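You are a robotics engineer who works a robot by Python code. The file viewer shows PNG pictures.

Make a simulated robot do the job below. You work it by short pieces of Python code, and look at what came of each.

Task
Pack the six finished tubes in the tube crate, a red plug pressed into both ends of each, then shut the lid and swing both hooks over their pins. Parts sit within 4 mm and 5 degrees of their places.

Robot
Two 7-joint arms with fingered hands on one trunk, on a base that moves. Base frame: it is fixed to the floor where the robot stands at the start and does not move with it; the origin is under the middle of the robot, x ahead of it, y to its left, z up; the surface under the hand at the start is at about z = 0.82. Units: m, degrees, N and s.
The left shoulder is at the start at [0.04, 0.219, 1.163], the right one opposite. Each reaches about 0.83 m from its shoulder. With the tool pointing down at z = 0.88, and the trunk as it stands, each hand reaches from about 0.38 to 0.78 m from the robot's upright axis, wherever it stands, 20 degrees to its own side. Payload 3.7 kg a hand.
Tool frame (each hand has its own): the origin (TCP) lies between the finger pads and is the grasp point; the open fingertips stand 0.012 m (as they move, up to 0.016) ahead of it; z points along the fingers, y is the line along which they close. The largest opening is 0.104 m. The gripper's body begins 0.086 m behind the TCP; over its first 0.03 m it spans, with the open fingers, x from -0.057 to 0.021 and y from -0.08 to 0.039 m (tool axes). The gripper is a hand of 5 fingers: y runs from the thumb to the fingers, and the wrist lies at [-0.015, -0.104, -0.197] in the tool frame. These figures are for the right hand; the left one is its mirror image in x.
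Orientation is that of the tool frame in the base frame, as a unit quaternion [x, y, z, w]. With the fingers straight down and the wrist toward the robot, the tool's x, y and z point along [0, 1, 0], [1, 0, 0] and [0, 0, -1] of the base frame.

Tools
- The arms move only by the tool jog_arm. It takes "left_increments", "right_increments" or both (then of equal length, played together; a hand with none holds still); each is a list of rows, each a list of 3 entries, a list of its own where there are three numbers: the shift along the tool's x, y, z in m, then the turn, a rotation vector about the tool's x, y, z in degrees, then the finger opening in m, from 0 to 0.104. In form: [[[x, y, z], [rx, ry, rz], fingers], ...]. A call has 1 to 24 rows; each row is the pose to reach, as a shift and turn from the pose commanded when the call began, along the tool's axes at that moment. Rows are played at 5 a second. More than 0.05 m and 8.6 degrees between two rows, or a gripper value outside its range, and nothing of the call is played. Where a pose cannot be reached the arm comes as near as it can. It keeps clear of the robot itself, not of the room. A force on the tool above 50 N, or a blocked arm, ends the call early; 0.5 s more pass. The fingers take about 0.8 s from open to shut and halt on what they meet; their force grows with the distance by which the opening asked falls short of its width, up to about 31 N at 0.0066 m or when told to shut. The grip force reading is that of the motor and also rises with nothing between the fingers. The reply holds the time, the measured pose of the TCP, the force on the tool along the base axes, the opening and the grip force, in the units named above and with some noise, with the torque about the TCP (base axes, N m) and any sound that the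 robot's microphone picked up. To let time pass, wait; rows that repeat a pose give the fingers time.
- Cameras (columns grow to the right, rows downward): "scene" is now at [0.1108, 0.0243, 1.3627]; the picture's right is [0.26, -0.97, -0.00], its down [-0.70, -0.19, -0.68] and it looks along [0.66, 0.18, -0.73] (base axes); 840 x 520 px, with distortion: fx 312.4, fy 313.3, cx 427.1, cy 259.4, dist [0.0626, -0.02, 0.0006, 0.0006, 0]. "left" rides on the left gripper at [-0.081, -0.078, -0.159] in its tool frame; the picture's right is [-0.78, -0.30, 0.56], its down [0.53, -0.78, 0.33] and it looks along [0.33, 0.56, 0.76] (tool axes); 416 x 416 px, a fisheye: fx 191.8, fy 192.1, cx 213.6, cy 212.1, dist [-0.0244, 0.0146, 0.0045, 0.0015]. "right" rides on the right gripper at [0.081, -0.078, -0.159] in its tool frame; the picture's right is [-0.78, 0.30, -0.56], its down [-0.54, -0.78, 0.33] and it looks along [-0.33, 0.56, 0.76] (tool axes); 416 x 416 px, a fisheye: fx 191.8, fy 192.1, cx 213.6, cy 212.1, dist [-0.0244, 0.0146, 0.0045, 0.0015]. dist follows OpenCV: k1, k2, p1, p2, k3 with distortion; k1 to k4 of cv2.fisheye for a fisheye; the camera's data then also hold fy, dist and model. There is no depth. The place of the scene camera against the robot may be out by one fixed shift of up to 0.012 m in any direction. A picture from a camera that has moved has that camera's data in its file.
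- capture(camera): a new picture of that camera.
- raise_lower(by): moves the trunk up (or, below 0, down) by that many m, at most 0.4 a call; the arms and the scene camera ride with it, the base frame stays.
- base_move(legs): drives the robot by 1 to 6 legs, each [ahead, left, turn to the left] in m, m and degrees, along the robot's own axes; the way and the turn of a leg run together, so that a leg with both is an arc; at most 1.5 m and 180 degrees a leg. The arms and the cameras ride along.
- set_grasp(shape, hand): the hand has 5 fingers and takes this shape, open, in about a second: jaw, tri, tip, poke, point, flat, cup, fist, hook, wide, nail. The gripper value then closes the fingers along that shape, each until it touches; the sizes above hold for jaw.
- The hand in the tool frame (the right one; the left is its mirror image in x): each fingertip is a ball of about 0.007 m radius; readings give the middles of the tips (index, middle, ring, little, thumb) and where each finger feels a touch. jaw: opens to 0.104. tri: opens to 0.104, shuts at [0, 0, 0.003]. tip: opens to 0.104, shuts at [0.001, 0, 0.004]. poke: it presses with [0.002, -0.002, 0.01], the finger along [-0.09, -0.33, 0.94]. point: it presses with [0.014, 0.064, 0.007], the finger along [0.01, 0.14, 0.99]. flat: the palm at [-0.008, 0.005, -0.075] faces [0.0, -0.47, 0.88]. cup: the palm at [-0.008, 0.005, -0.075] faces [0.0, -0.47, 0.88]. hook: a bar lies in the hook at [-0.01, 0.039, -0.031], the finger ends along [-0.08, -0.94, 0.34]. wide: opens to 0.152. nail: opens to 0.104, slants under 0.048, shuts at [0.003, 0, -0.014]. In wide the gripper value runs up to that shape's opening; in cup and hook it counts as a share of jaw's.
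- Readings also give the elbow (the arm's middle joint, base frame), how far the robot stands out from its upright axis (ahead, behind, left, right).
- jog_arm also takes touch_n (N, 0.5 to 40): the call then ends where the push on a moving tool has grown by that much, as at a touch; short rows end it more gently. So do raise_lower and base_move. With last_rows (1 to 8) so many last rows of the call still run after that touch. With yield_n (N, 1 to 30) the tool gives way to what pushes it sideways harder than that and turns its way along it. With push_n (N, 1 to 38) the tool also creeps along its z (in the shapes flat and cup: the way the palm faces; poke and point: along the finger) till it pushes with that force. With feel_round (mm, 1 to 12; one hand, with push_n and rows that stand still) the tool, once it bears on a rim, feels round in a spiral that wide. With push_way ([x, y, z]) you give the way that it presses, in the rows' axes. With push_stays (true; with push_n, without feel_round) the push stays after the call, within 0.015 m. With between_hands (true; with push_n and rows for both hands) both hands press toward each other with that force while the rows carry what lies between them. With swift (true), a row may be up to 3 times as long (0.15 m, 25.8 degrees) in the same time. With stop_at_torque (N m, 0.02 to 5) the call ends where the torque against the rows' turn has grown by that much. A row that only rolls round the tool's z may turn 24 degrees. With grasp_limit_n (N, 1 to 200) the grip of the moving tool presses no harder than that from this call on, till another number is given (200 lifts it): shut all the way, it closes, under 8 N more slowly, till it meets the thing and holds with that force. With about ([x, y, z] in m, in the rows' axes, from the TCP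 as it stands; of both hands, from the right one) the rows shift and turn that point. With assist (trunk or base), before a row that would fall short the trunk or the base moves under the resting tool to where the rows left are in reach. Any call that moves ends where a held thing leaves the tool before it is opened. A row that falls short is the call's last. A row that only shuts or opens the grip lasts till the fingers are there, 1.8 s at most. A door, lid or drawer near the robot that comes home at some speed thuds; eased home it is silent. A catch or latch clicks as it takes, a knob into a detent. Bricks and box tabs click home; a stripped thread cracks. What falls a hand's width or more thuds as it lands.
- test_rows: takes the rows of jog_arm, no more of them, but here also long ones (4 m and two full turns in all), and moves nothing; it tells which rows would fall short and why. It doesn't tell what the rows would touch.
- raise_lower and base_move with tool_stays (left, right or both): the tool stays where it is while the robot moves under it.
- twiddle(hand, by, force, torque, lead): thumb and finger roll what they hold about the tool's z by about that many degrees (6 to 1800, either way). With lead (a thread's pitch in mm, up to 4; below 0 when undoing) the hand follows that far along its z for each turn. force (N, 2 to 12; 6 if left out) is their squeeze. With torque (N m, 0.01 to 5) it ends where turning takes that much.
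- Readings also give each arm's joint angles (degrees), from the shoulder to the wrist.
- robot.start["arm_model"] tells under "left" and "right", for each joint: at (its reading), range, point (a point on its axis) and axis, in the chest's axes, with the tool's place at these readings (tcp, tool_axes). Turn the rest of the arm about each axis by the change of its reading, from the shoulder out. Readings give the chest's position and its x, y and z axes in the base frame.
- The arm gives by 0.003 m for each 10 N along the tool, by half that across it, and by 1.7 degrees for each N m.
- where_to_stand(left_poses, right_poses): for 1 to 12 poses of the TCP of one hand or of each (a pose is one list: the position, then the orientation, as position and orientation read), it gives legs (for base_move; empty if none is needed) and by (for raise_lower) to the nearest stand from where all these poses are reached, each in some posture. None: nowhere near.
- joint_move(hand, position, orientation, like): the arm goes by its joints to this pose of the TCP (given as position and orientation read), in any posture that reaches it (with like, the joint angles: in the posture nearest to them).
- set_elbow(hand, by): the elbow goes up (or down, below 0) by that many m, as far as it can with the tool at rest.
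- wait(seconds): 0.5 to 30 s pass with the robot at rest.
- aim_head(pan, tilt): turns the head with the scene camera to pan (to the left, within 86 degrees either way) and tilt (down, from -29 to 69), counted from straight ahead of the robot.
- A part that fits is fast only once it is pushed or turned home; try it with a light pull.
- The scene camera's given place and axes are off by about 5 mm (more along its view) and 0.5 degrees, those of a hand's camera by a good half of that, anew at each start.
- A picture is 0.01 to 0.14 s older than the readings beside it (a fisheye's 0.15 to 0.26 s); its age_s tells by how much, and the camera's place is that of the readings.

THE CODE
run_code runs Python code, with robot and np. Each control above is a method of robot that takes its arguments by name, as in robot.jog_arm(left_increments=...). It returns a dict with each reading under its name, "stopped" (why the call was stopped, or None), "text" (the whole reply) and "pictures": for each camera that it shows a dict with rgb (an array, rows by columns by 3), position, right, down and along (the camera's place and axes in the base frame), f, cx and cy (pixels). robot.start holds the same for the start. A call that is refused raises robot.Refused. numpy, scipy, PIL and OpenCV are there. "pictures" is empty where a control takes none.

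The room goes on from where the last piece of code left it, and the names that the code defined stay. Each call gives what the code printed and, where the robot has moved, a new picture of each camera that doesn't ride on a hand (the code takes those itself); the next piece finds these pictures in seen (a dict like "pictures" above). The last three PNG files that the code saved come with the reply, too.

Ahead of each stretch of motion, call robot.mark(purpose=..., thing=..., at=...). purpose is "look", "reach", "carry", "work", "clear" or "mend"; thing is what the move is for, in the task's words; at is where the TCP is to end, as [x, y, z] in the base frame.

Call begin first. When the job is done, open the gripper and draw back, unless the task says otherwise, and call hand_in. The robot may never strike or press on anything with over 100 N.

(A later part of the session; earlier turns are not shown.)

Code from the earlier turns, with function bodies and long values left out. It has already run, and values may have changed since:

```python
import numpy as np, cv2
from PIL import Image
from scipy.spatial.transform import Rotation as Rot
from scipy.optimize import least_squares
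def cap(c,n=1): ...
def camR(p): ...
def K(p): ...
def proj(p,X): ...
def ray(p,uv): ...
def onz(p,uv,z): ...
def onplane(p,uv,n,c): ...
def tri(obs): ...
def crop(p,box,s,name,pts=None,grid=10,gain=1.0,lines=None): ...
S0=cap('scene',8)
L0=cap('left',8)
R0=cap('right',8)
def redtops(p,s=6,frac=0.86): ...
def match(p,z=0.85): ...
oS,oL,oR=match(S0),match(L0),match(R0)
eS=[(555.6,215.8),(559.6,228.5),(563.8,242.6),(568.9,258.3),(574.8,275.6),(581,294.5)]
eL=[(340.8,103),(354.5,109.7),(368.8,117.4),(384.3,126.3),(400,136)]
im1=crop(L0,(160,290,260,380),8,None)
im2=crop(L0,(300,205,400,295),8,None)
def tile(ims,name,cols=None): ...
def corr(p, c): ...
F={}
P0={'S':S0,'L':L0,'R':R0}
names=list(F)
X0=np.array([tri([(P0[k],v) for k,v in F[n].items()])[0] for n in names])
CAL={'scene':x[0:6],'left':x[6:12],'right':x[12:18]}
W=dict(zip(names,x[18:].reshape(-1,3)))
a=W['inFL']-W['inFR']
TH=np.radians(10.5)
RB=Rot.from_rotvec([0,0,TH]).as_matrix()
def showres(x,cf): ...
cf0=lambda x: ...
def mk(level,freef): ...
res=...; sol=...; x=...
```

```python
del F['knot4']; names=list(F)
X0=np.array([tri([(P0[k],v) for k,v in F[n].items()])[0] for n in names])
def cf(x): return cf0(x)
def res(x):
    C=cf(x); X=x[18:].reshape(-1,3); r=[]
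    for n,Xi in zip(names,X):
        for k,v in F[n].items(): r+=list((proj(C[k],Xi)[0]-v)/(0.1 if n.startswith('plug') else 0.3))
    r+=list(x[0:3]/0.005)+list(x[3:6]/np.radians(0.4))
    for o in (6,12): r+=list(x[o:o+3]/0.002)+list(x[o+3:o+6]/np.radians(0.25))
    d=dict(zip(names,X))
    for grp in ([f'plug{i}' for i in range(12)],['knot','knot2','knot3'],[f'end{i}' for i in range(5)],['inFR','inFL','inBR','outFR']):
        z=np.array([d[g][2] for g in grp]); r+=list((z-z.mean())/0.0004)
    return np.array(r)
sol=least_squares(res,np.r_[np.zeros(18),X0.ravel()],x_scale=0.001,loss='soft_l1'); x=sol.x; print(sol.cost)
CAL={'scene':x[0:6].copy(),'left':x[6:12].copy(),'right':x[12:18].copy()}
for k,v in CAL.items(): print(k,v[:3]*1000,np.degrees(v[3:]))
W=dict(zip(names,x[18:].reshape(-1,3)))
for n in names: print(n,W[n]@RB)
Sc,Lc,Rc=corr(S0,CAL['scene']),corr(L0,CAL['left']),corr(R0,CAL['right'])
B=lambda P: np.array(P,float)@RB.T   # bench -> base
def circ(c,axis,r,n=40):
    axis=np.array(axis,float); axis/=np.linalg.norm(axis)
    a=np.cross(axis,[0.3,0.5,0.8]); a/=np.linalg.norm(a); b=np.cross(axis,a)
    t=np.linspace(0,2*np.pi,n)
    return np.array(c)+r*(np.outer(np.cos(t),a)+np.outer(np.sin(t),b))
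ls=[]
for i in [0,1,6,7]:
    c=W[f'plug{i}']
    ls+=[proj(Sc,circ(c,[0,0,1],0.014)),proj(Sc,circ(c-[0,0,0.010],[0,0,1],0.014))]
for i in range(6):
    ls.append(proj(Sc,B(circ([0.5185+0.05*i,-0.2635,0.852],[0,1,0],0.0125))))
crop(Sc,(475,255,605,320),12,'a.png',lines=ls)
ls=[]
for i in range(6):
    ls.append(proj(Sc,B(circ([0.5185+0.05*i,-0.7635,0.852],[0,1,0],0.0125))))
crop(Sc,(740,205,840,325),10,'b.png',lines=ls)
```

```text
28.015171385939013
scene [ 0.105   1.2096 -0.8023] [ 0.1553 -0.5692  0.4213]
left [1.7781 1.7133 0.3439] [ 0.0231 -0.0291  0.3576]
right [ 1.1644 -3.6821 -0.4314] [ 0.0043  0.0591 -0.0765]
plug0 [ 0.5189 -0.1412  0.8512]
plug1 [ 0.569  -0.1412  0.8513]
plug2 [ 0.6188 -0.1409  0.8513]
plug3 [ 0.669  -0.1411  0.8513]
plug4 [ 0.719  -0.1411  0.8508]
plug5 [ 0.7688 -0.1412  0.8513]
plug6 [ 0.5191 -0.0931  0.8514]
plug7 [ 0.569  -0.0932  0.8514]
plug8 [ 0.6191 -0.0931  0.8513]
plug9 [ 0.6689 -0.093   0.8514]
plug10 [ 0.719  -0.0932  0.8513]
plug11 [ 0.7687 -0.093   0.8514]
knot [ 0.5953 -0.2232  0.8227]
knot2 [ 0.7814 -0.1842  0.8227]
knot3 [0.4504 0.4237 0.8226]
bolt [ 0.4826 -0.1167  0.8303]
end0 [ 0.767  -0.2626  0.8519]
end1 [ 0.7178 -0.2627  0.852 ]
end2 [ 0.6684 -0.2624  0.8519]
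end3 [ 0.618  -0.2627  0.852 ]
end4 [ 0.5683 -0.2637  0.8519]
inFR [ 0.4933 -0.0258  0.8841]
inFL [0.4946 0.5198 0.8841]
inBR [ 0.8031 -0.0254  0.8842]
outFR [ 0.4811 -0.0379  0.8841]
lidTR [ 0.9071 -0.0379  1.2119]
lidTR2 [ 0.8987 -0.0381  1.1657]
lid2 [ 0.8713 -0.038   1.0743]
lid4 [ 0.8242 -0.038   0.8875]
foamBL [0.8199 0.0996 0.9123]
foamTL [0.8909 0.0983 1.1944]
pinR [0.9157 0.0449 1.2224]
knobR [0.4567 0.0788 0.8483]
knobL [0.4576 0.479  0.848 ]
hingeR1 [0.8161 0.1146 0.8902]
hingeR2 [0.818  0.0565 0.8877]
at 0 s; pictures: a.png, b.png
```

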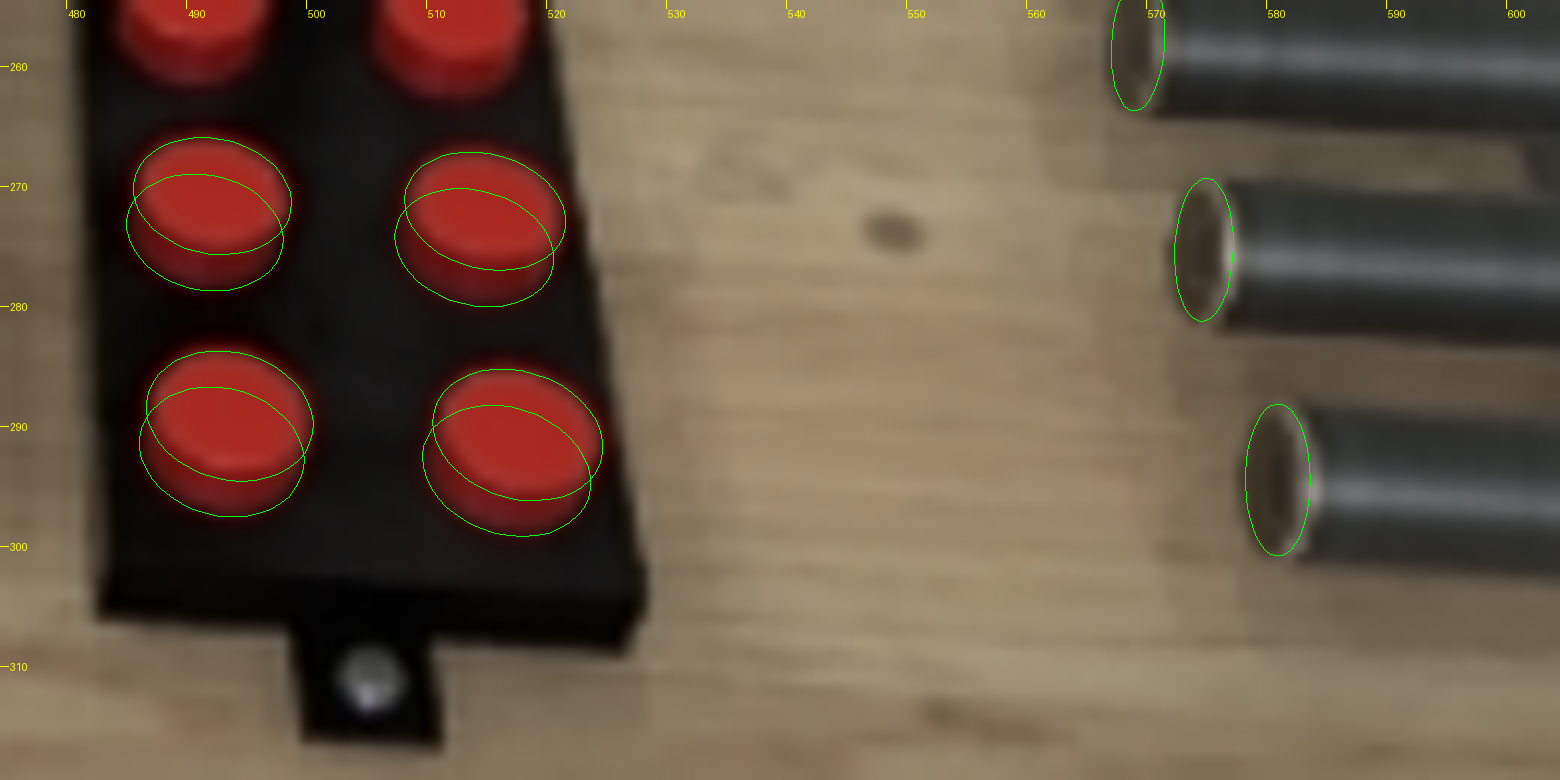

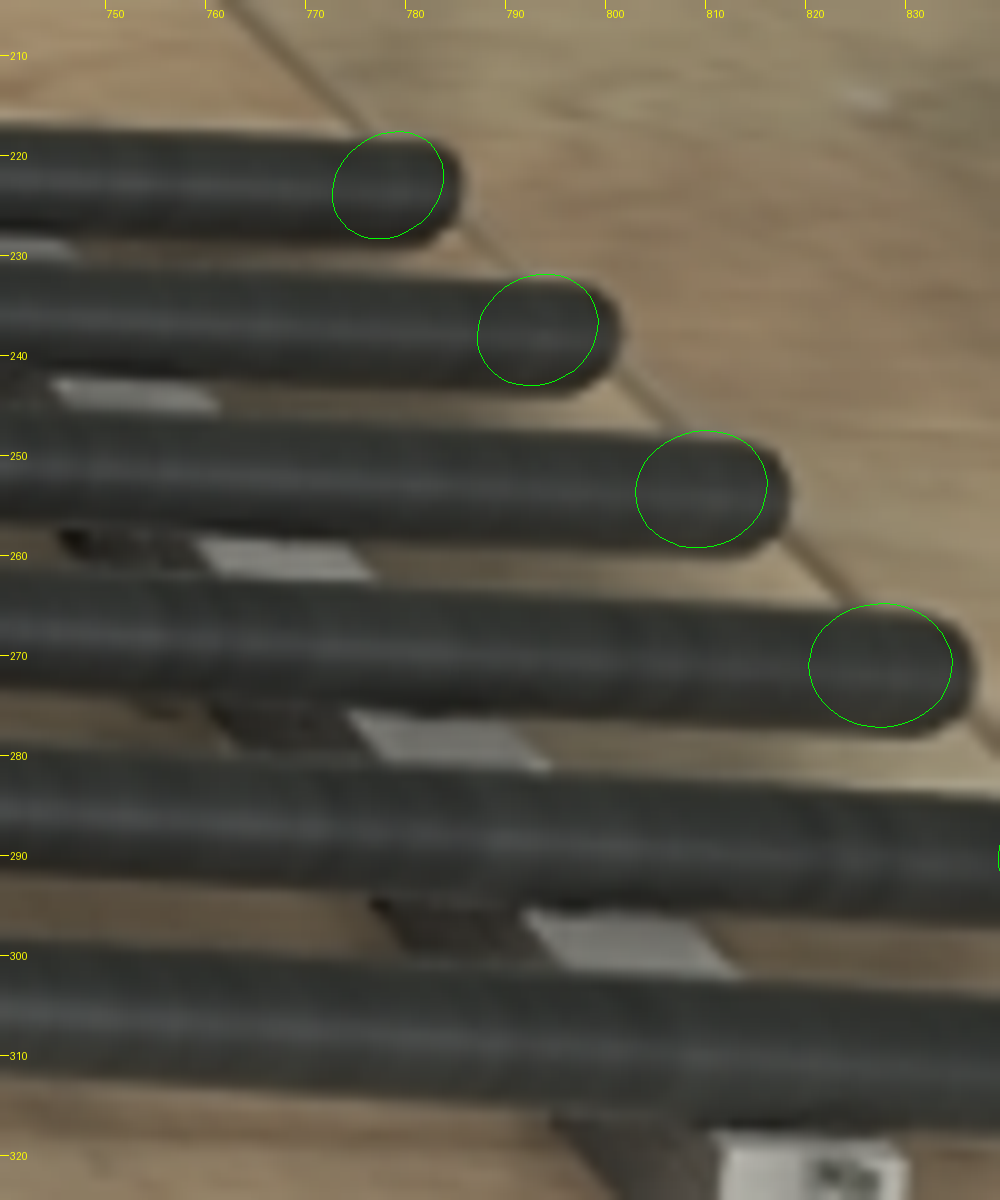

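```python
AM=robot.start['arm_model']
def rod(a,t):
    Kx=np.array([[0,-a[2],a[1]],[a[2],0,-a[0]],[-a[1],a[0],0]]); return np.eye(3)+np.sin(t)*Kx+(1-np.cos(t))*Kx@Kx
ARM={}
for h in ('left','right'):
    m=AM[h]; ax=np.array(m['axis']); ax/=np.linalg.norm(ax,axis=1)[:,None]
    Rt=np.array(m['tool_axes']).T; u,s,vt=np.linalg.svd(Rt)
    ARM[h]=dict(at=np.array(m['at']),rng=np.array(m['range']),pt=np.array(m['point']),ax=ax,tcp=np.array(m['tcp']),R=u@vt)
def fk(h,q,full=False):
    m=ARM[h]; R=np.eye(3); t=np.zeros(3); P=[];A=[]
    for i in range(7):
        P.append(R@m['pt'][i]+t); A.append(R@m['ax'][i])
        Ri=rod(m['ax'][i],np.radians(q[i]-m['at'][i])); ti=m['pt'][i]-Ri@m['pt'][i]
        t=R@ti+t; R=R@Ri
    p=R@m['tcp']+t; Rt=R@m['R']
    return (p,Rt,np.array(P),np.array(A)) if full else (p,Rt)
def ik(h,p,R,q0,it=60,margin=3):
    m=ARM[h]; q=np.array(q0,float); lo=m['rng'][:,0]+margin; hi=m['rng'][:,1]-margin
    for k in range(it):
        pc,Rc_,P,A=fk(h,q,True)
        e=np.r_[p-pc,0.2*Rot.from_matrix(R@Rc_.T).as_rotvec()]
        if np.linalg.norm(e)<1e-4 and k>8: break
        J=np.r_[np.cross(A,pc-P).T,0.2*A.T]
        mid=(lo+hi)/2; g=-np.radians(((q-mid)/((hi-lo)/2))**5*6)
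        w=np.ones(7)
        for rep in range(2):
            Jw=J*w; Ji=Jw.T@np.linalg.inv(Jw@Jw.T+1e-4*np.eye(6))
            dq=w*(Ji@e+(np.eye(7)-Ji@Jw)@g*(k<it-15))
            blk=((q<=lo+1e-6)&(dq<0))|((q>=hi-1e-6)&(dq>0))
            if not blk.any(): break
            w[blk]=0
        dq=np.degrees(dq); dq*=min(1,15/max(np.abs(dq).max(),1e-9))
        q=np.clip(q+dq,lo,hi)
    pc,Rc_,P,A=fk(h,q,True)
    return q,np.linalg.norm(p-pc),np.degrees(np.linalg.norm(Rot.from_matrix(R@Rc_.T).as_rotvec())),P
RD=np.array([[0,1,0],[1,0,0],[0,0,-1.]]).T  # fingers down
Rx=lambda d:Rot.from_rotvec([np.radians(d),0,0]).as_matrix()
Ry=lambda d:Rot.from_rotvec([0,np.radians(d),0]).as_matrix()
Rz=lambda d:Rot.from_rotvec([0,0,np.radians(d)]).as_matrix()
SG={'right':1,'left':-1}
def Rpick(h,al,yaw): return Rz(SG[h]*yaw)@Rx(-SG[h]*al)@RD
def Rins(h,al,roll=0): return Ry(roll)@Rx(SG[h]*(90-al))@RD
def tryp(h,p,R,base,zc=1.162,q0=None):
    # p,R in bench frame ; base=(u,v,heading rel. bench)
    Rb=Rz(base[2]); pc=Rb.T@(np.array(p)-[base[0],base[1],zc]); 
    q,e,ea,P=ik(h,pc,Rb.T@R,ARM[h]['at'] if q0 is None else q0)
    return q,e,ea,P[3][2]+zc,np.linalg.norm(P[5]-P[1])
print('bench edge',onz(Sc,(465,325.3),0.8227)@RB,onz(Sc,(170,307.5),0.8227)@RB,onz(Sc,(680,342.5),0.8227)@RB)
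print('leg feet',[ (onz(Sc,q,0)@RB).round(3) for q in [(315,414),(643,447),(258,410),(712,453)]])
print('base front',onz(Sc,(432,495),0.25)@RB, tri([(Lc,(348,330)),(Rc,(90,325))]))
print('tray top', tri([(Sc,(528.3,303.2)),(Lc,(404,182.8)),(Rc,(103.5,237))])[0]@RB)
for zc in (1.162,1.08):
  for base in [(0.14,-0.36,0)]:
    print(zc,base)
    for u in (0.519,0.769):
        for nm,h,p,R in [('Rins','right',(u,-0.79,0.852),Rins('right',42)),('Lins','left',(u,-0.24,0.852),Rins('left',42)),
                     ('Rpick90','right',(u,-0.141,0.85),Rpick('right',42,90)),('Rpick60','right',(u,-0.141,0.85),Rpick('right',42,60)),('Rpick30','right',(u,-0.141,0.85),Rpick('right',42,30)),
                     ('Lpick0','left',(u,-0.093,0.85),Rpick('left',42,0)),('Lpick30','left',(u,-0.093,0.85),Rpick('left',42,30)),('Lpick60','left',(u,-0.093,0.85),Rpick('left',42,60))]:
            q,e,ea,ez,ext=tryp(h,p,R,base,zc); print(u,nm.ljust(8),q.round(0),round(e*1000,1),round(ea,1),'elbow z',round(ez,3),'ext',round(ext,3))
```

```text
bench edge [ 0.4472 -0.0368  0.8227] [0.4479 0.5661 0.8227] [ 0.445  -0.4263  0.8227]
leg feet [array([0.504, 0.51 , 0.   ]), array([ 0.499, -0.752,  0.   ]), array([0.505, 0.746, 0.   ]), array([ 0.503, -0.989,  0.   ])]
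base front [0.2522 0.0155 0.25  ] (array([1.1023, 0.0975, 3.9604]), [array([-1021.9,  -914.2]), array([ 973.2, -958.1])])
tray top [ 0.4937 -0.1609  0.8425]
1.162 (0.14, -0.36, 0)
0.519 Rins     [ 112.   96. -144.   89.  161.  -40.  -40.] 6.4 2.4 elbow z 1.14 ext 0.464
0.519 Lins     [ -2.  52. -23. 127.  49. -38.  57.] 0.0 0.0 elbow z 0.959 ext 0.309
0.519 Rpick90  [ 64.  -5. -98.  98.  15. -63.  14.] 0.0 0.0 elbow z 1.024 ext 0.43
0.519 Rpick60  [  64.  -20. -101.   86.   13.  -88.   37.] 0.1 0.0 elbow z 1.034 ext 0.475
0.519 Rpick30  [  45.  -20.  -85.   79.  -11. -111.   35.] 88.0 3.9 elbow z 0.96 ext 0.497
0.519 Lpick0   [  76.   44. -111.  130.   22. -112.   76.] 0.1 0.0 elbow z 1.097 ext 0.293
0.519 Lpick30  [ 29.  62. -66. 140.  -4. -85.  30.] 0.0 0.0 elbow z 1.021 ext 0.247
0.519 Lpick60  [ 10.  80. -48. 139.   3. -42.  14.] 0.0 0.0 elbow z 1.094 ext 0.254
0.769 Rins     [ 57.  39. -18.  21.  95. -69. -28.] 19.5 3.3 elbow z 1.041 ext 0.607
0.769 Lins     [ 41.  25. -31.  69.  71. -48.  22.] 0.0 0.0 elbow z 0.954 ext 0.526
0.769 Rpick90  [ 69. -19. -82.  31.  63. -27. -51.] 0.0 0.0 elbow z 1.061 ext 0.598
0.769 Rpick60  [ 66. -20. -80.  39.  15. -45.   7.] 38.3 2.5 elbow z 1.047 ext 0.589
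0.769 Rpick30  [ 67. -20. -87.  40.  13. -65.  34.] 101.5 5.8 elbow z 1.051 ext 0.587
0.769 Lpick0   [ 61.  25. -71.  72.  10. -85.  33.] 0.0 0.0 elbow z 1.028 ext 0.517
0.769 Lpick30  [ 53.  38. -63.  88.  14. -62.  10.] 0.0 0.0 elbow z 1.012 ext 0.468
0.769 Lpick60  [ 48.  47. -57.  87.  45. -38. -33.] 0.0 0.0 elbow z 1.02 ext 0.469
1.08 (0.14, -0.36, 0)
0.519 Rins     [  80.   99. -102.   93.  156.  -46.  -29.] 0.0 0.0 elbow z 1.082 ext 0.45
0.519 Lins     [  4.  53. -16. 136.  54. -51.  64.] 0.0 0.0 elbow z 0.889 ext 0.267
0.519 Rpick90  [ 74.  -6. -92. 104.  26. -69.  13.] 0.0 0.0 elbow z 0.995 ext 0.407
0.519 Rpick60  [ 68. -20. -90.  92.  16. -96.  29.] 1.1 0.4 elbow z 0.972 ext 0.453
0.519 Rpick30  [  69.  -20.  -89.   88.   18. -112.   49.] 60.1 6.2 elbow z 0.979 ext 0.465
0.519 Lpick0   [  98.   43. -117.  138.   41. -111.   80.] 0.1 0.0 elbow z 1.105 ext 0.259
0.519 Lpick30  [ 69.  61. -86. 141.  23. -93.  36.] 26.2 5.2 elbow z 1.022 ext 0.242
0.519 Lpick60  [ 40.  89. -60. 141.  34. -38.   1.] 18.1 4.0 elbow z 1.069 ext 0.242
0.769 Rins     [ 71.  38. -18.  11.  87. -77. -27.] 4.6 1.0 elbow z 1.018 ext 0.611
0.769 Lins     [ 46.  28. -29.  77.  68. -56.  32.] 0.0 0.0 elbow z 0.894 ext 0.502
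0.769 Rpick90  [ 77. -15. -82.  43.  62. -36. -42.] 0.0 0.0 elbow z 1.018 ext 0.582
0.769 Rpick60  [ 77. -20. -85.  42.  30. -52.   6.] 31.9 1.5 elbow z 1.018 ext 0.583
0.769 Rpick30  [  85.  -20. -103.   46.   38.  -67.   39.] 84.1 7.3 elbow z 1.05 ext 0.577
0.769 Lpick0   [ 70.  27. -71.  78.  17. -92.  29.] 0.0 0.0 elbow z 0.986 ext 0.498
0.769 Lpick30  [ 61.  40. -62.  94.  23. -71.   6.] 0.0 0.0 elbow z 0.966 ext 0.447
0.769 Lpick60  [ 55.  49. -52.  93.  50. -49. -34.] 0.0 0.0 elbow z 0.964 ext 0.448
at 0 s; pictures: none, as the robot has not moved
```

```python
def family(h,p,R,n=10,seed=0):
    m=ARM[h]; rs=np.random.RandomState(seed); out=[]
    seeds=[m['at'],[30,20,-30,80,40,-40,20],[60,0,-80,60,30,-50,0],[30,50,-20,60,90,-50,0],[10,10,0,80,80,-50,30]]
    for q0 in seeds:
        q,e,ea,P=ik(h,p,R,q0,it=40,margin=4)
        if e<5e-4 and ea<0.3: out.append((q,P))
        if out: break
    return out,(e,ea)
def feas(h,p,R,base,zc):
    Rb=Rz(base[2]); pc=Rb.T@(np.array(p)-[base[0],base[1],zc])
    o,e=family(h,pc,Rb.T@R)
    if not o: return None,e
    q,P=o[0]; return q,(np.linalg.norm(P[5]-P[1]),P[3][2]+zc)
def rep(base,zc,items):
    print('base',base,zc)
    for nm,h,p,R in items:
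        q,e=feas(h,p,R,base,zc)
        print('  ',nm.ljust(14),np.round(p,3),'FAIL %.1fmm'%(e[0]*1000) if q is None else f'{q.round(0)} ext {e[0]:.3f} elbow z {e[1]:.3f}')
def items1():
    it=[]
    for u,ro in ((0.519,0),(0.769,0),(0.769,-15)):
        it+=[(f'Rins{ro}','right',(u,-0.80,0.852),Rins('right',42,ro)),(f'Lins{ro}','left',(u,-0.23,0.852),Rins('left',42,ro))]
    for u,v in ((0.519,-0.093),(0.619,-0.093),(0.669,-0.141)):
        for y in (90,110): it.append((f'Rpick{y}','right',(u,v,0.85),Rpick('right',42,y)))
    for u,v in ((0.619,-0.093),(0.769,-0.093)):
        for y in (0,30): it.append((f'Lpick{y}','left',(u,v,0.85),Rpick('left',42,y)))
    for pit in (0,-25):
        for u in (0.519,0.769):
            it.append((f'Lrack{pit}','left',(u,-0.513,0.852),Ry(pit)@RD))
            it.append((f'Lcrate{pit}','left',(u+0.005,0.247,0.86),Ry(pit)@RD))
    return it
rep((0.16,-0.40,0),1.162,items1())
rep((0.16,-0.40,0),1.12,items1())
```

```text
base (0.16, -0.4, 0) 1.162
   Rins0          [ 0.519 -0.8    0.852] [-31.  58.  25.  95. 118. -56. -13.] ext 0.444 elbow z 1.017
   Lins0          [ 0.519 -0.23   0.852] [-14.  62. -14. 127.  61. -28.  49.] ext 0.308 elbow z 1.011
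   Rins0          [ 0.769 -0.8    0.852] [ 56.  38. -19.  22.  96. -71. -27.] ext 0.607 elbow z 1.036
   Lins0          [ 0.769 -0.23   0.852] [ 37.  32. -27.  72.  77. -50.  18.] ext 0.516 elbow z 0.954
   Rins-15        [ 0.769 -0.8    0.852] [ 45.  40. -15.  33. 110. -64. -39.] ext 0.596 elbow z 1.001
   Lins-15        [ 0.769 -0.23   0.852] [ 30.  34. -28.  77.  85. -35.   2.] ext 0.504 elbow z 0.940
   Rpick90        [ 0.519 -0.093  0.85 ] FAIL 14.2mm
   Rpick110       [ 0.519 -0.093  0.85 ] [  68.  -14. -100.   83.   29.  -42.   -4.] ext 0.483 elbow z 1.045
   Rpick90        [ 0.619 -0.093  0.85 ] FAIL 19.8mm
   Rpick110       [ 0.619 -0.093  0.85 ] [ 72. -16. -99.  63.  53. -28. -27.] ext 0.541 elbow z 1.068
   Rpick90        [ 0.669 -0.141  0.85 ] [ 68. -13. -93.  65.  30. -41.  -4.] ext 0.536 elbow z 1.048
   Rpick110       [ 0.669 -0.141  0.85 ] [ 73.  -9. -98.  62.  67. -25. -43.] ext 0.543 elbow z 1.072
   Lpick0         [ 0.619 -0.093  0.85 ] [  48.   48.  -70.  117.    7. -102.   43.] ext 0.355 elbow z 1.015
   Lpick30        [ 0.619 -0.093  0.85 ] [ 33.  62. -58. 126.   6. -71.  23.] ext 0.315 elbow z 1.030
   Lpick0         [ 0.769 -0.093  0.85 ] [ 58.  32. -69.  80.  10. -85.  32.] ext 0.494 elbow z 1.024
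   Lpick30        [ 0.769 -0.093  0.85 ] [ 49.  45. -59.  93.  15. -60.   8.] ext 0.450 elbow z 1.014
   Lrack0         [ 0.519 -0.513  0.852] [  60.   -2.  -88.  106.   24. -107.   96.] ext 0.400 elbow z 1.006
   Lcrate0        [0.524 0.247 0.86 ] [ 41.  98. -71.  76. 132. -32. -44.] ext 0.507 elbow z 1.184
   Lrack0         [ 0.769 -0.513  0.852] [ 66. -13. -68.  47.  24. -71.  59.] ext 0.576 elbow z 1.048
   Lcrate0        [0.774 0.247 0.86 ] FAIL 36.2mm
   Lrack-25       [ 0.519 -0.513  0.852] [  37.   -3.  -89.  108.  -26. -109.   80.] ext 0.390 elbow z 0.913
   Lcrate-25      [0.524 0.247 0.86 ] [  9. 102. -67.  79.  60.  35.  41.] ext 0.497 elbow z 1.212
   Lrack-25       [ 0.769 -0.513  0.852] [ 55.  -7. -73.  65.  -9. -70.  76.] ext 0.535 elbow z 0.989
   Lcrate-25      [0.774 0.247 0.86 ] FAIL 5.1mm
base (0.16, -0.4, 0) 1.12
   Rins0          [ 0.519 -0.8    0.852] [  87.  100. -116.   99.  158.  -39.  -35.] ext 0.427 elbow z 1.114
   Lins0          [ 0.519 -0.23   0.852] [-15.  63.  -6. 132.  63. -35.  52.] ext 0.284 elbow z 0.974
   Rins0          [ 0.769 -0.8    0.852] [ 54.  42. -21.  34.  97. -71. -17.] ext 0.595 elbow z 0.994
   Lins0          [ 0.769 -0.23   0.852] [ 39.  33. -26.  77.  75. -54.  24.] ext 0.502 elbow z 0.922
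   Rins-15        [ 0.769 -0.8    0.852] [ 43.  43. -15.  43. 108. -63. -30.] ext 0.582 elbow z 0.963
   Lins-15        [ 0.769 -0.23   0.852] [ 32.  35. -26.  82.  79. -38.  11.] ext 0.487 elbow z 0.907
   Rpick90        [ 0.519 -0.093  0.85 ] FAIL 23.8mm
   Rpick110       [ 0.519 -0.093  0.85 ] [ 72. -14. -96.  87.  34. -46.  -6.] ext 0.471 elbow z 1.025
   Rpick90        [ 0.619 -0.093  0.85 ] FAIL 11.4mm
   Rpick110       [ 0.619 -0.093  0.85 ] [ 75. -15. -94.  67.  55. -33. -28.] ext 0.530 elbow z 1.042
   Rpick90        [ 0.669 -0.141  0.85 ] [ 72. -12. -90.  69.  34. -46.  -6.] ext 0.525 elbow z 1.027
   Rpick110       [ 0.669 -0.141  0.85 ] [ 75.  -8. -92.  67.  66. -31. -43.] ext 0.532 elbow z 1.040
   Lpick0         [ 0.619 -0.093  0.85 ] [  53.   49.  -70.  120.   13. -107.   41.] ext 0.339 elbow z 0.995
   Lpick30        [ 0.619 -0.093  0.85 ] [ 38.  64. -56. 130.  13. -76.  20.] ext 0.296 elbow z 1.006
   Lpick0         [ 0.769 -0.093  0.85 ] [ 63.  34. -69.  83.  14. -89.  30.] ext 0.482 elbow z 1.002
   Lpick30        [ 0.769 -0.093  0.85 ] [ 53.  46. -59.  96.  20. -65.   6.] ext 0.438 elbow z 0.990
   Lrack0         [ 0.519 -0.513  0.852] [  73.   -3.  -91.  108.   38. -107.  103.] ext 0.391 elbow z 1.026
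   Lcrate0        [0.524 0.247 0.86 ] [ 43. 101. -67.  78. 127. -37. -38.] ext 0.500 elbow z 1.156
   Lrack0         [ 0.769 -0.513  0.852] [ 70. -12. -68.  50.  27. -76.  58.] ext 0.569 elbow z 1.025
   Lcrate0        [0.774 0.247 0.86 ] FAIL 30.5mm
   Lrack-25       [ 0.519 -0.513  0.852] [  87.  -14. -115.  112.   31. -111.  130.] ext 0.373 elbow z 1.098
   Lcrate-25      [0.524 0.247 0.86 ] [  7. 109. -65.  83.  60.  35.  44.] ext 0.484 elbow z 1.205
   Lrack-25       [ 0.769 -0.513  0.852] [ 59.  -6. -73.  70.  -4. -75.  74.] ext 0.523 elbow z 0.967
   Lcrate-25      [0.774 0.247 0.86 ] [ 61.  49. -15.  16.  91. -47. -69.] ext 0.609 elbow z 1.037
at 0 s; pictures: none, as the robot has not moved
```

```python
def items2():
    it=[]
    for u,ro in ((0.519,0),(0.769,0)):
        it+=[(f'Rins{ro}','right',(u,-0.80,0.852),Rins('right',45,ro)),(f'Lins{ro}','left',(u,-0.235,0.852),Rins('left',45,ro))]
    for u,v in ((0.519,-0.141),(0.769,-0.141)):
        for y in (90,115): it.append((f'Rpick{y}','right',(u,v,0.85),Rpick('right',45,y)))
    for u,v in ((0.519,-0.093),(0.769,-0.093)):
        for y in (10,30): it.append((f'Lpick{y}','left',(u,v,0.85),Rpick('left',45,y)))
    return it
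for b in [(0.16,-0.40,12),(0.16,-0.40,20),(0.14,-0.38,20)]: rep(b,1.162,items2())
tile([crop(Sc,(350,470,510,520),5,None),crop(Lc,(330,270,416,390),5,None),crop(Rc,(0,270,120,400),5,None)],'a.png')
```

```text
base (0.16, -0.4, 12) 1.162
   Rins0          [ 0.519 -0.8    0.852] [ 103.  122. -130.  100.  145.  -42.  -34.] ext 0.425 elbow z 1.116
   Lins0          [ 0.519 -0.235  0.852] [  9.  47. -30. 121.  60. -46.  42.] ext 0.334 elbow z 0.944
   Rins0          [ 0.769 -0.8    0.852] [ 28.  59. -15.  48. 113. -62. -19.] ext 0.574 elbow z 1.024
   Lins0          [ 0.769 -0.235  0.852] [ 48.  15. -36.  58.  73. -52.  12.] ext 0.553 elbow z 0.971
   Rpick90        [ 0.519 -0.141  0.85 ] [  65.   -3. -100.  100.    9.  -73.   23.] ext 0.423 elbow z 1.024
   Rpick115       [ 0.519 -0.141  0.85 ] [ 62.   8. -94. 103.  20. -48.  -6.] ext 0.411 elbow z 1.014
   Rpick90        [ 0.769 -0.141  0.85 ] [ 69.  -3. -87.  54.  34. -33. -14.] ext 0.562 elbow z 1.051
   Rpick115       [ 0.769 -0.141  0.85 ] [ 69.  -0. -83.  46.  95. -28. -88.] ext 0.577 elbow z 1.054
   Lpick10        [ 0.519 -0.093  0.85 ] [  43.   45.  -76.  130.   -4. -101.   34.] ext 0.293 elbow z 0.992
   Lpick30        [ 0.519 -0.093  0.85 ] [ 32.  56. -66. 135.  -4. -77.  20.] ext 0.269 elbow z 1.005
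   Lpick10        [ 0.769 -0.093  0.85 ] [ 62.  19. -73.  71.   8. -72.  22.] ext 0.520 elbow z 1.023
   Lpick30        [ 0.769 -0.093  0.85 ] [ 56.  28. -68.  80.  13. -57.   4.] ext 0.492 elbow z 1.010
base (0.16, -0.4, 20) 1.162
   Rins0          [ 0.519 -0.8    0.852] [ 105.  137. -125.   99.  136.  -49.  -30.] ext 0.425 elbow z 1.093
   Lins0          [ 0.519 -0.235  0.852] [ 19.  38. -36. 116.  62. -51.  37.] ext 0.359 elbow z 0.924
   Rins0          [ 0.769 -0.8    0.852] [  7.  77. -24.  54. 151. -50. -31.] ext 0.562 elbow z 1.086
   Lins0          [ 0.769 -0.235  0.852] [ 55.   3. -38.  43.  76. -52.   3.] ext 0.582 elbow z 0.995
   Rpick90        [ 0.519 -0.141  0.85 ] [ 64.   4. -98. 105.   7. -78.  25.] ext 0.403 elbow z 1.019
   Rpick115       [ 0.519 -0.141  0.85 ] [ 59.  16. -91. 109.  16. -52.  -3.] ext 0.387 elbow z 1.005
   Rpick90        [ 0.769 -0.141  0.85 ] [ 66.   9. -82.  66.  27. -39.  -8.] ext 0.533 elbow z 1.039
   Rpick115       [ 0.769 -0.141  0.85 ] [ 70.  14. -85.  60.  83. -25. -70.] ext 0.548 elbow z 1.056
   Lpick10        [ 0.519 -0.093  0.85 ] [ 47.  37. -79. 125.  -3. -98.  30.] ext 0.319 elbow z 0.986
   Lpick30        [ 0.519 -0.093  0.85 ] [ 38.  48. -70. 130.  -1. -75.  14.] ext 0.295 elbow z 0.987
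   Lpick10        [ 0.769 -0.093  0.85 ] [ 65.   7. -77.  60.   9. -66.  20.] ext 0.549 elbow z 1.032
   Lpick30        [ 0.769 -0.093  0.85 ] [ 61.  16. -72.  71.  15. -52.   1.] ext 0.521 elbow z 1.017
base (0.14, -0.38, 20) 1.162
   Rins0          [ 0.519 -0.8    0.852] [ 107.  133. -125.   93.  139.  -51.  -32.] ext 0.449 elbow z 1.092
   Lins0          [ 0.519 -0.235  0.852] [ 22.  33. -39. 113.  58. -52.  39.] ext 0.371 elbow z 0.917
   Rins0          [ 0.769 -0.8    0.852] [ 27.  72. -38.  39. 147. -59. -33.] ext 0.589 elbow z 1.073
   Lins0          [ 0.769 -0.235  0.852] [ 60.  -3. -38.  32.  77. -50.  -3.] ext 0.598 elbow z 1.017
   Rpick90        [ 0.519 -0.141  0.85 ] [ 62.   9. -96. 108.   6. -76.  22.] ext 0.392 elbow z 1.014
   Rpick115       [ 0.519 -0.141  0.85 ] [ 58.  21. -88. 110.  18. -50.  -7.] ext 0.381 elbow z 1.004
   Rpick90        [ 0.769 -0.141  0.85 ] [ 66.  12. -81.  65.  30. -37. -12.] ext 0.535 elbow z 1.040
   Rpick115       [ 0.769 -0.141  0.85 ] [ 68.  16. -81.  58.  88. -27. -80.] ext 0.553 elbow z 1.051
   Lpick10        [ 0.519 -0.093  0.85 ] [ 50.  32. -81. 121.  -1. -99.  31.] ext 0.338 elbow z 0.987
   Lpick30        [ 0.519 -0.093  0.85 ] [ 42.  42. -73. 127.  -1. -77.  14.] ext 0.310 elbow z 0.982
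   Lpick10        [ 0.769 -0.093  0.85 ] [ 66.   0. -78.  50.  10. -64.  20.] ext 0.569 elbow z 1.040
   Lpick30        [ 0.769 -0.093  0.85 ] [ 62.  11. -73.  64.  15. -51.   2.] ext 0.539 elbow z 1.023
at 0 s; pictures: none, as the robot has not moved
```

```python
ls=lambda p:[proj(p,circ([0,0,z],[0,0,1],r,80)) for z,r in ((0.0,0.30),(0.2,0.28),(0.3,0.26))]
ims=[crop(Sc,(350,440,510,520),5,None,lines=[l[(l[:,1]<600)&(l[:,1]>0)] for l in ls(Sc)]),crop(Lc,(316,270,416,400),5,None,lines=ls(Lc)),crop(Rc,(0,270,120,400),5,None,lines=ls(Rc))]
tile(ims,'base.png')
print('shelf',tri([(Sc,(305,394)),(Sc,(305,394.01))]) if 0 else [ (onz(Sc,q,z)@RB).round(3) for q in [(303,393),(668,425)] for z in (0.15,0.2,0.25)])
def quat(R): return Rot.from_matrix(R).as_quat()
def pose(p,R): return list(B(p))+list(quat(RB@R))
r=robot.where_to_stand(left_poses=[pose((u,-0.235,0.852),Rins('left',45)) for u in (0.519,0.769)]+[pose((u,-0.093,0.85),Rpick('left',45,25)) for u in (0.519,0.769)],
   right_poses=[pose((u,-0.80,0.852),Rins('right',45)) for u in (0.519,0.769)]+[pose((u,-0.141,0.85),Rpick('right',45,110)) for u in (0.519,0.769)])
print(r['text'])
```

```text
shelf [array([0.53 , 0.524, 0.15 ]), array([0.512, 0.502, 0.2  ]), array([0.495, 0.481, 0.25 ]), array([ 0.533, -0.778,  0.15 ]), array([ 0.515, -0.746,  0.2  ]), array([ 0.498, -0.713,  0.25 ])]
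legs: [[0.3, -0.375, 0.0], [0.0, 0.0, 30.0]]
by: -0.3
at 0 s; pictures: scene
```

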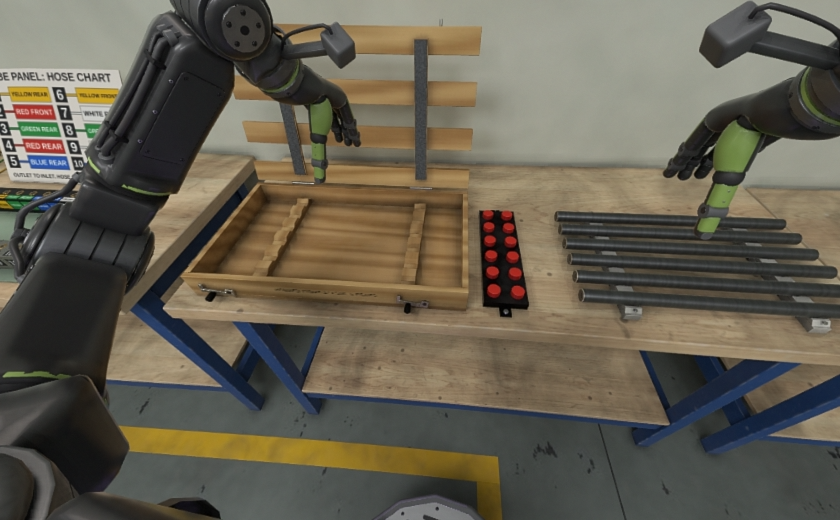

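View /workdir/runs/start0/base.png

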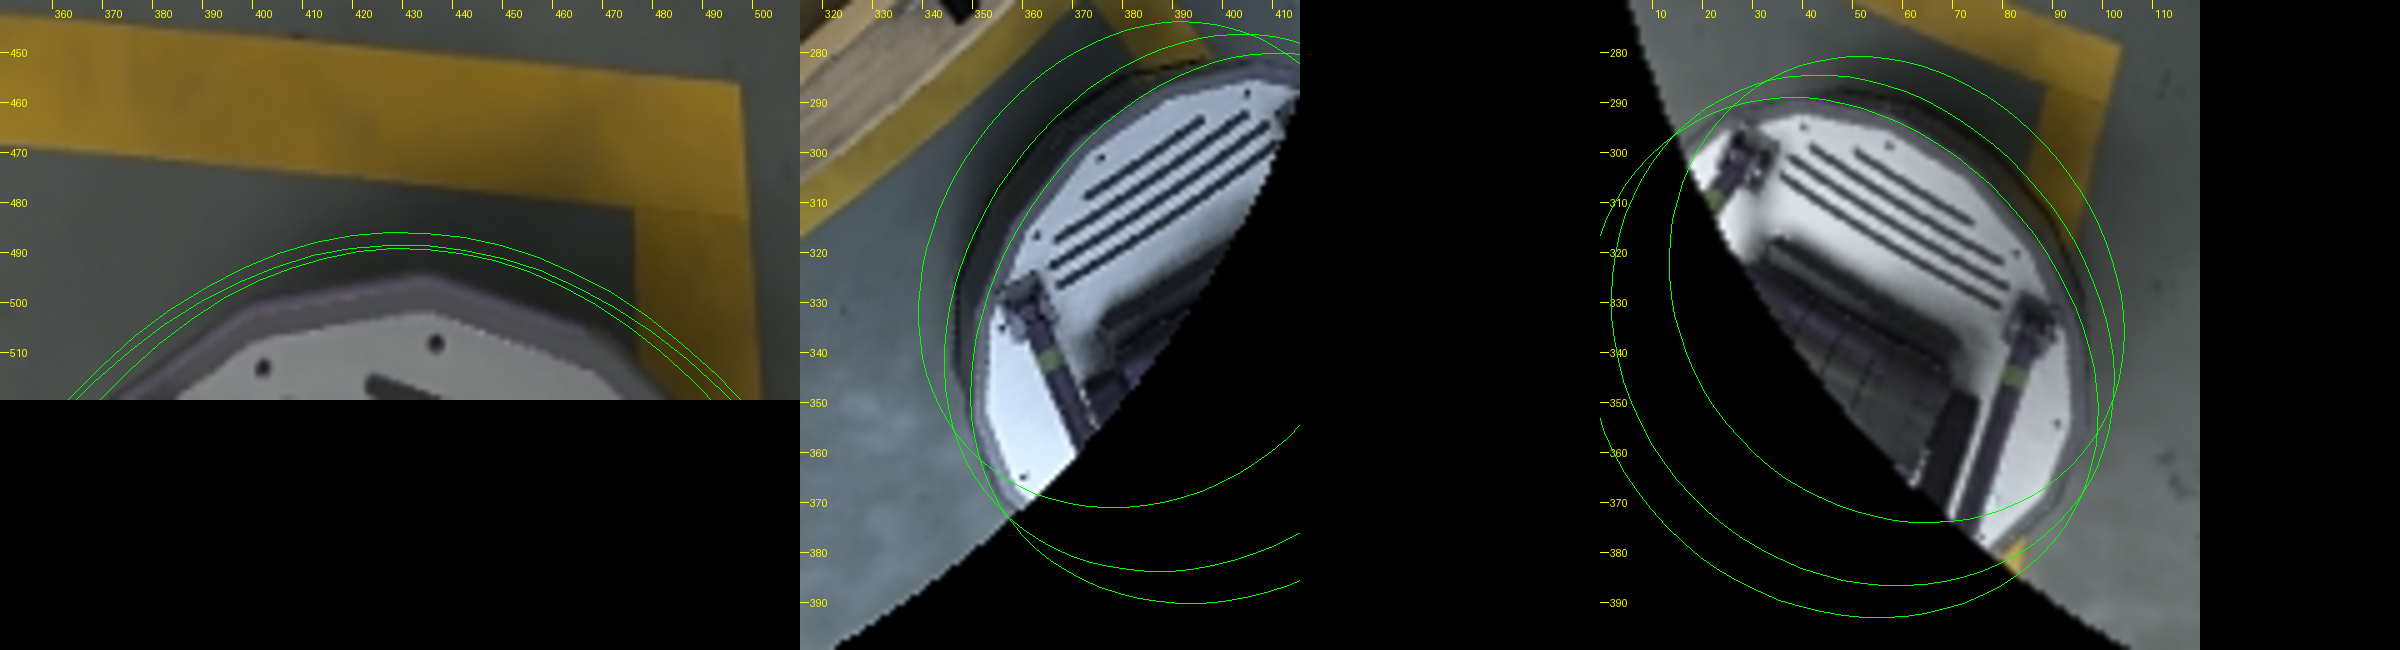

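```python
def virt(p,R,base,dz=0):
    Rb=Rz(base[2]); return Rb.T@(np.array(p)-[base[0],base[1],dz]), Rb.T@R
def wts(h,p,R,base,dz=0):
    pv,Rv=virt(p,R,base,dz)
    r=robot.where_to_stand(**{h+'_poses':[list(pv)+list(quat(Rv))]})
    return r['text'].replace('\n',' ')
def sweep(h,p,R,base,zc=1.162):
    Rb=Rz(base[2]); pc=Rb.T@(np.array(p)-[base[0],base[1],zc]); Rc_=Rb.T@R
    rs=np.random.RandomState(1); m=ARM[h]; out=[]
    for k in range(40):
        q0=rs.uniform(m['rng'][:,0],m['rng'][:,1])
        q,e,ea,P=ik(h,pc,Rc_,q0,it=15,margin=0)
        if e>5e-4: q,e,ea,P=ik(h,pc,Rc_,q,it=15,margin=0)
        if e<5e-4 and ea<0.3: out.append(np.r_[q,Rb@P[3]+[base[0],base[1],zc]])
    out=np.array(out); return out[np.argsort(out[:,-1])] if len(out) else out
base=(0.17,-0.41,14)
for nm,h,p,R in items2(): print(nm,p,wts(h,p,R,base))
print(sweep('right',(0.519,-0.80,0.852),Rins('right',45),base).round(2))
```

```text
Rins0 (0.519, -0.8, 0.852) legs: [] by: 0.0
Lins0 (0.519, -0.235, 0.852) legs: [] by: 0.0
Rins0 (0.769, -0.8, 0.852) legs: [[0.075, -0.075, 0.0]] by: 0.0
Lins0 (0.769, -0.235, 0.852) legs: [[0.075, 0.0, 0.0]] by: 0.0
Rpick90 (0.519, -0.141, 0.85) legs: [] by: 0.0
Rpick115 (0.519, -0.141, 0.85) legs: [] by: 0.0
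Rpick90 (0.769, -0.141, 0.85) legs: [[0.075, 0.0, 0.0]] by: 0.0
Rpick115 (0.769, -0.141, 0.85) legs: [[0.075, 0.075, 0.0]] by: 0.0
Lpick10 (0.519, -0.093, 0.85) legs: [] by: 0.0
Lpick30 (0.519, -0.093, 0.85) legs: [] by: 0.0
Lpick10 (0.769, -0.093, 0.85) legs: [[0.075, 0.0, 0.0]] by: 0.0
Lpick30 (0.769, -0.093, 0.85) legs: [] by: 0.0
[[  -2.2    15.95   75.82  102.76 -110.83  114.75  166.56    0.28   -0.72    0.86]
 [ -21.93   22.67   64.81  102.8    86.05  -93.92   -8.72    0.2    -0.77    0.89]
 [ -28.32   25.62   61.7   102.76  -88.83   86.9   171.41    0.18   -0.79    0.91]
 [ -42.69   33.24   55.87  102.8   103.06  -71.25  -10.54    0.14   -0.84    0.97]
 [ 135.58  145.78 -124.68  102.81  104.58  -69.44  -11.      0.14   -0.84    0.97]
 [ 133.72  144.7  -125.26  102.8   106.25  -67.51  -11.58    0.14   -0.85    0.98]
 [ 114.66  133.71 -128.71  102.76  -54.21   49.98  158.44    0.14   -0.89    1.06]
 [ 109.68  131.01 -128.82  102.75  -48.23   46.37  154.53    0.14   -0.9     1.08]
 [ 106.28  129.25 -128.68  102.76  -43.97   44.19  151.6     0.15   -0.9     1.1 ]
 [  85.85   34.11  124.62  102.82  110.49  114.41   68.08    0.55   -0.74    1.13]
 [  85.63  120.38 -124.55  102.78  163.9   -36.16  -49.61    0.19   -0.92    1.16]
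 [  85.55  120.36 -124.52  102.79  164.    -36.14  -49.69    0.19   -0.92    1.16]
 [  85.54  120.36 -124.52  102.79  164.    -36.14  -49.68    0.19   -0.92    1.16]
 [  93.23   38.41  126.68  102.8   103.86  106.88   65.59    0.54   -0.76    1.16]
 [  79.42  118.36 -122.37  102.76   -7.84   35.35  123.74    0.2    -0.93    1.18]
 [  61.69  114.12 -114.24  102.79   12.52   35.72  107.29    0.23   -0.93    1.21]
 [  57.44  113.39 -111.93  102.78 -163.44  -36.22  -75.92    0.24   -0.93    1.21]
 [ 109.36   47.59  128.79  102.78  -88.21  -90.96 -116.59    0.51   -0.8     1.22]
 [  54.09  112.87 -110.14  102.77   19.7    36.71  101.56    0.24   -0.93    1.22]
 [ 110.17   48.05  128.81  102.8    91.23   90.2    63.37    0.51   -0.81    1.22]
 [  51.94  112.58 -108.93  102.77   21.58   37.05  100.08    0.25   -0.93    1.22]
 [  20.74  110.62  -89.98  102.77   43.02   43.73   83.87    0.3    -0.92    1.25]
 [  17.32  110.65  -87.8   102.76 -135.1   -44.63  -97.42    0.31   -0.92    1.25]
 [  15.47  110.67  -86.68  102.77   45.93   45.14   81.83    0.31   -0.91    1.25]
 [  14.94  110.68  -86.35  102.77   46.22   45.28   81.63    0.31   -0.91    1.25]
 [ -36.8   118.07  -58.06  102.79   72.03   65.57   67.04    0.41   -0.87    1.26]
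 [ -15.12  113.27  -68.44  102.78   61.27   55.22   72.17    0.37   -0.9     1.27]]
at 0 s; pictures: scene
```

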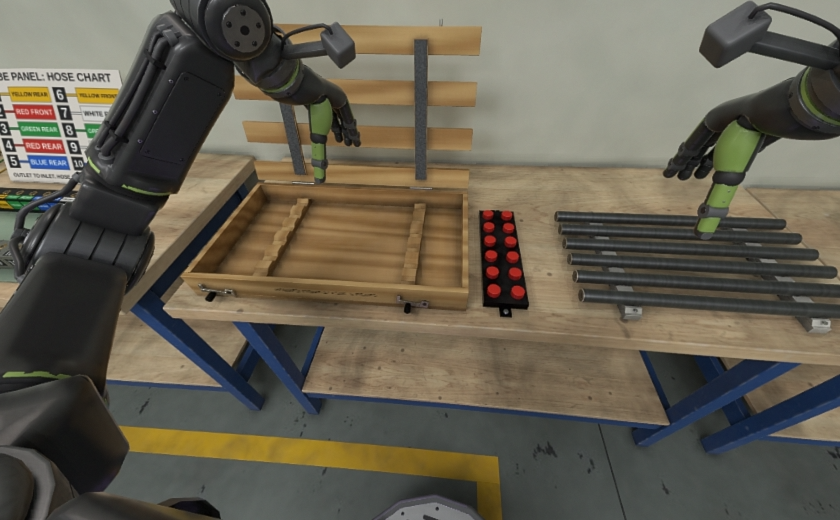

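```python
robot.mark(purpose='reach',thing='red plugs',at=[float(v) for v in B((0.519,-0.141,0.85))])
r=robot.set_grasp(shape='tip',hand='right')
r=robot.set_grasp(shape='tip',hand='left')
print(r['text'])
S1=corr(cap('scene',4),CAL['scene']); L1=corr(cap('left',4),CAL['left']); R1=corr(cap('right',4),CAL['right'])
def tipsW(r,h): return np.array(r[h+'_position'])+np.array(r[h+'_fingertips'])@Rot.from_quat(r[h+'_orientation']).as_matrix().T
tile([crop(S1,(640,0,840,260),4,None,pts=proj(S1,tipsW(r,'right')),grid=20),crop(S1,(220,0,420,260),4,None,pts=proj(S1,tipsW(r,'left')),grid=20)],'a.png')
tile([crop(L1,(40,140,280,380),4,None,pts=proj(L1,tipsW(r,'left')),grid=20),crop(R1,(150,140,390,380),4,None,pts=proj(R1,tipsW(r,'right')),grid=20)],'b.png')
```

```text
time_s: 1.8
left_position: [0.5238, 0.2876, 1.1055]
left_orientation: [0.707, 0.707, 0.0, 0.0]
left_wrist_force: [0.3, 0.2, 0.2]
left_wrist_torque: [0.02, 0.0, 0.01]
left_finger_gap: 0.1034
left_finger_force: 0.1
left_shape: tip
left_fingertips: [[0.0, 0.0576, 0.0028], [0.0092, -0.0045, -0.0422], [0.0245, -0.0082, -0.0496], [0.0362, -0.0099, -0.0552], [-0.0001, -0.059, 0.0026]]
left_joint angles: [71.6, 48.4, -35.1, 103.4, 58.6, -103.5, 34.1]
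left_elbow: [0.2534, 0.4516, 1.1108]
right_position: [0.4949, -0.1866, 1.1307]
right_orientation: [0.708, 0.706, 0.0, 0.0]
right_wrist_force: [0.6, 0.0, -0.3]
right_wrist_torque: [0.02, 0.01, 0.01]
right_finger_gap: 0.104
right_finger_force: 0.0
right_shape: tip
right_fingertips: [[0.0, 0.0576, 0.0017], [-0.0088, -0.0041, -0.0482], [-0.0245, -0.007, -0.0549], [-0.0362, -0.0075, -0.0612], [-0.0005, -0.0604, 0.0019]]
right_joint angles: [80.3, 37.6, -42.7, 109.3, 58.9, -112.6, 50.2]
right_elbow: [0.2978, -0.4028, 1.1346]
trunk travel left (down, up): [-0.4, 0.071]
robot x, y, heading: [0.0021, 0.0028, -0.2]
stands out: [0.59, 0.343, 0.529, 0.479]
chest position: [0.0032, -0.0003, 1.1621]
chest axes: [[1.0, 0.0, -0.0024], [0.0, 1.0, -0.0004], [0.0024, 0.0004, 1.0]]
head pan, tilt: [15.2, 46.6]
at 2 s; pictures: scene, a.png, b.png
```

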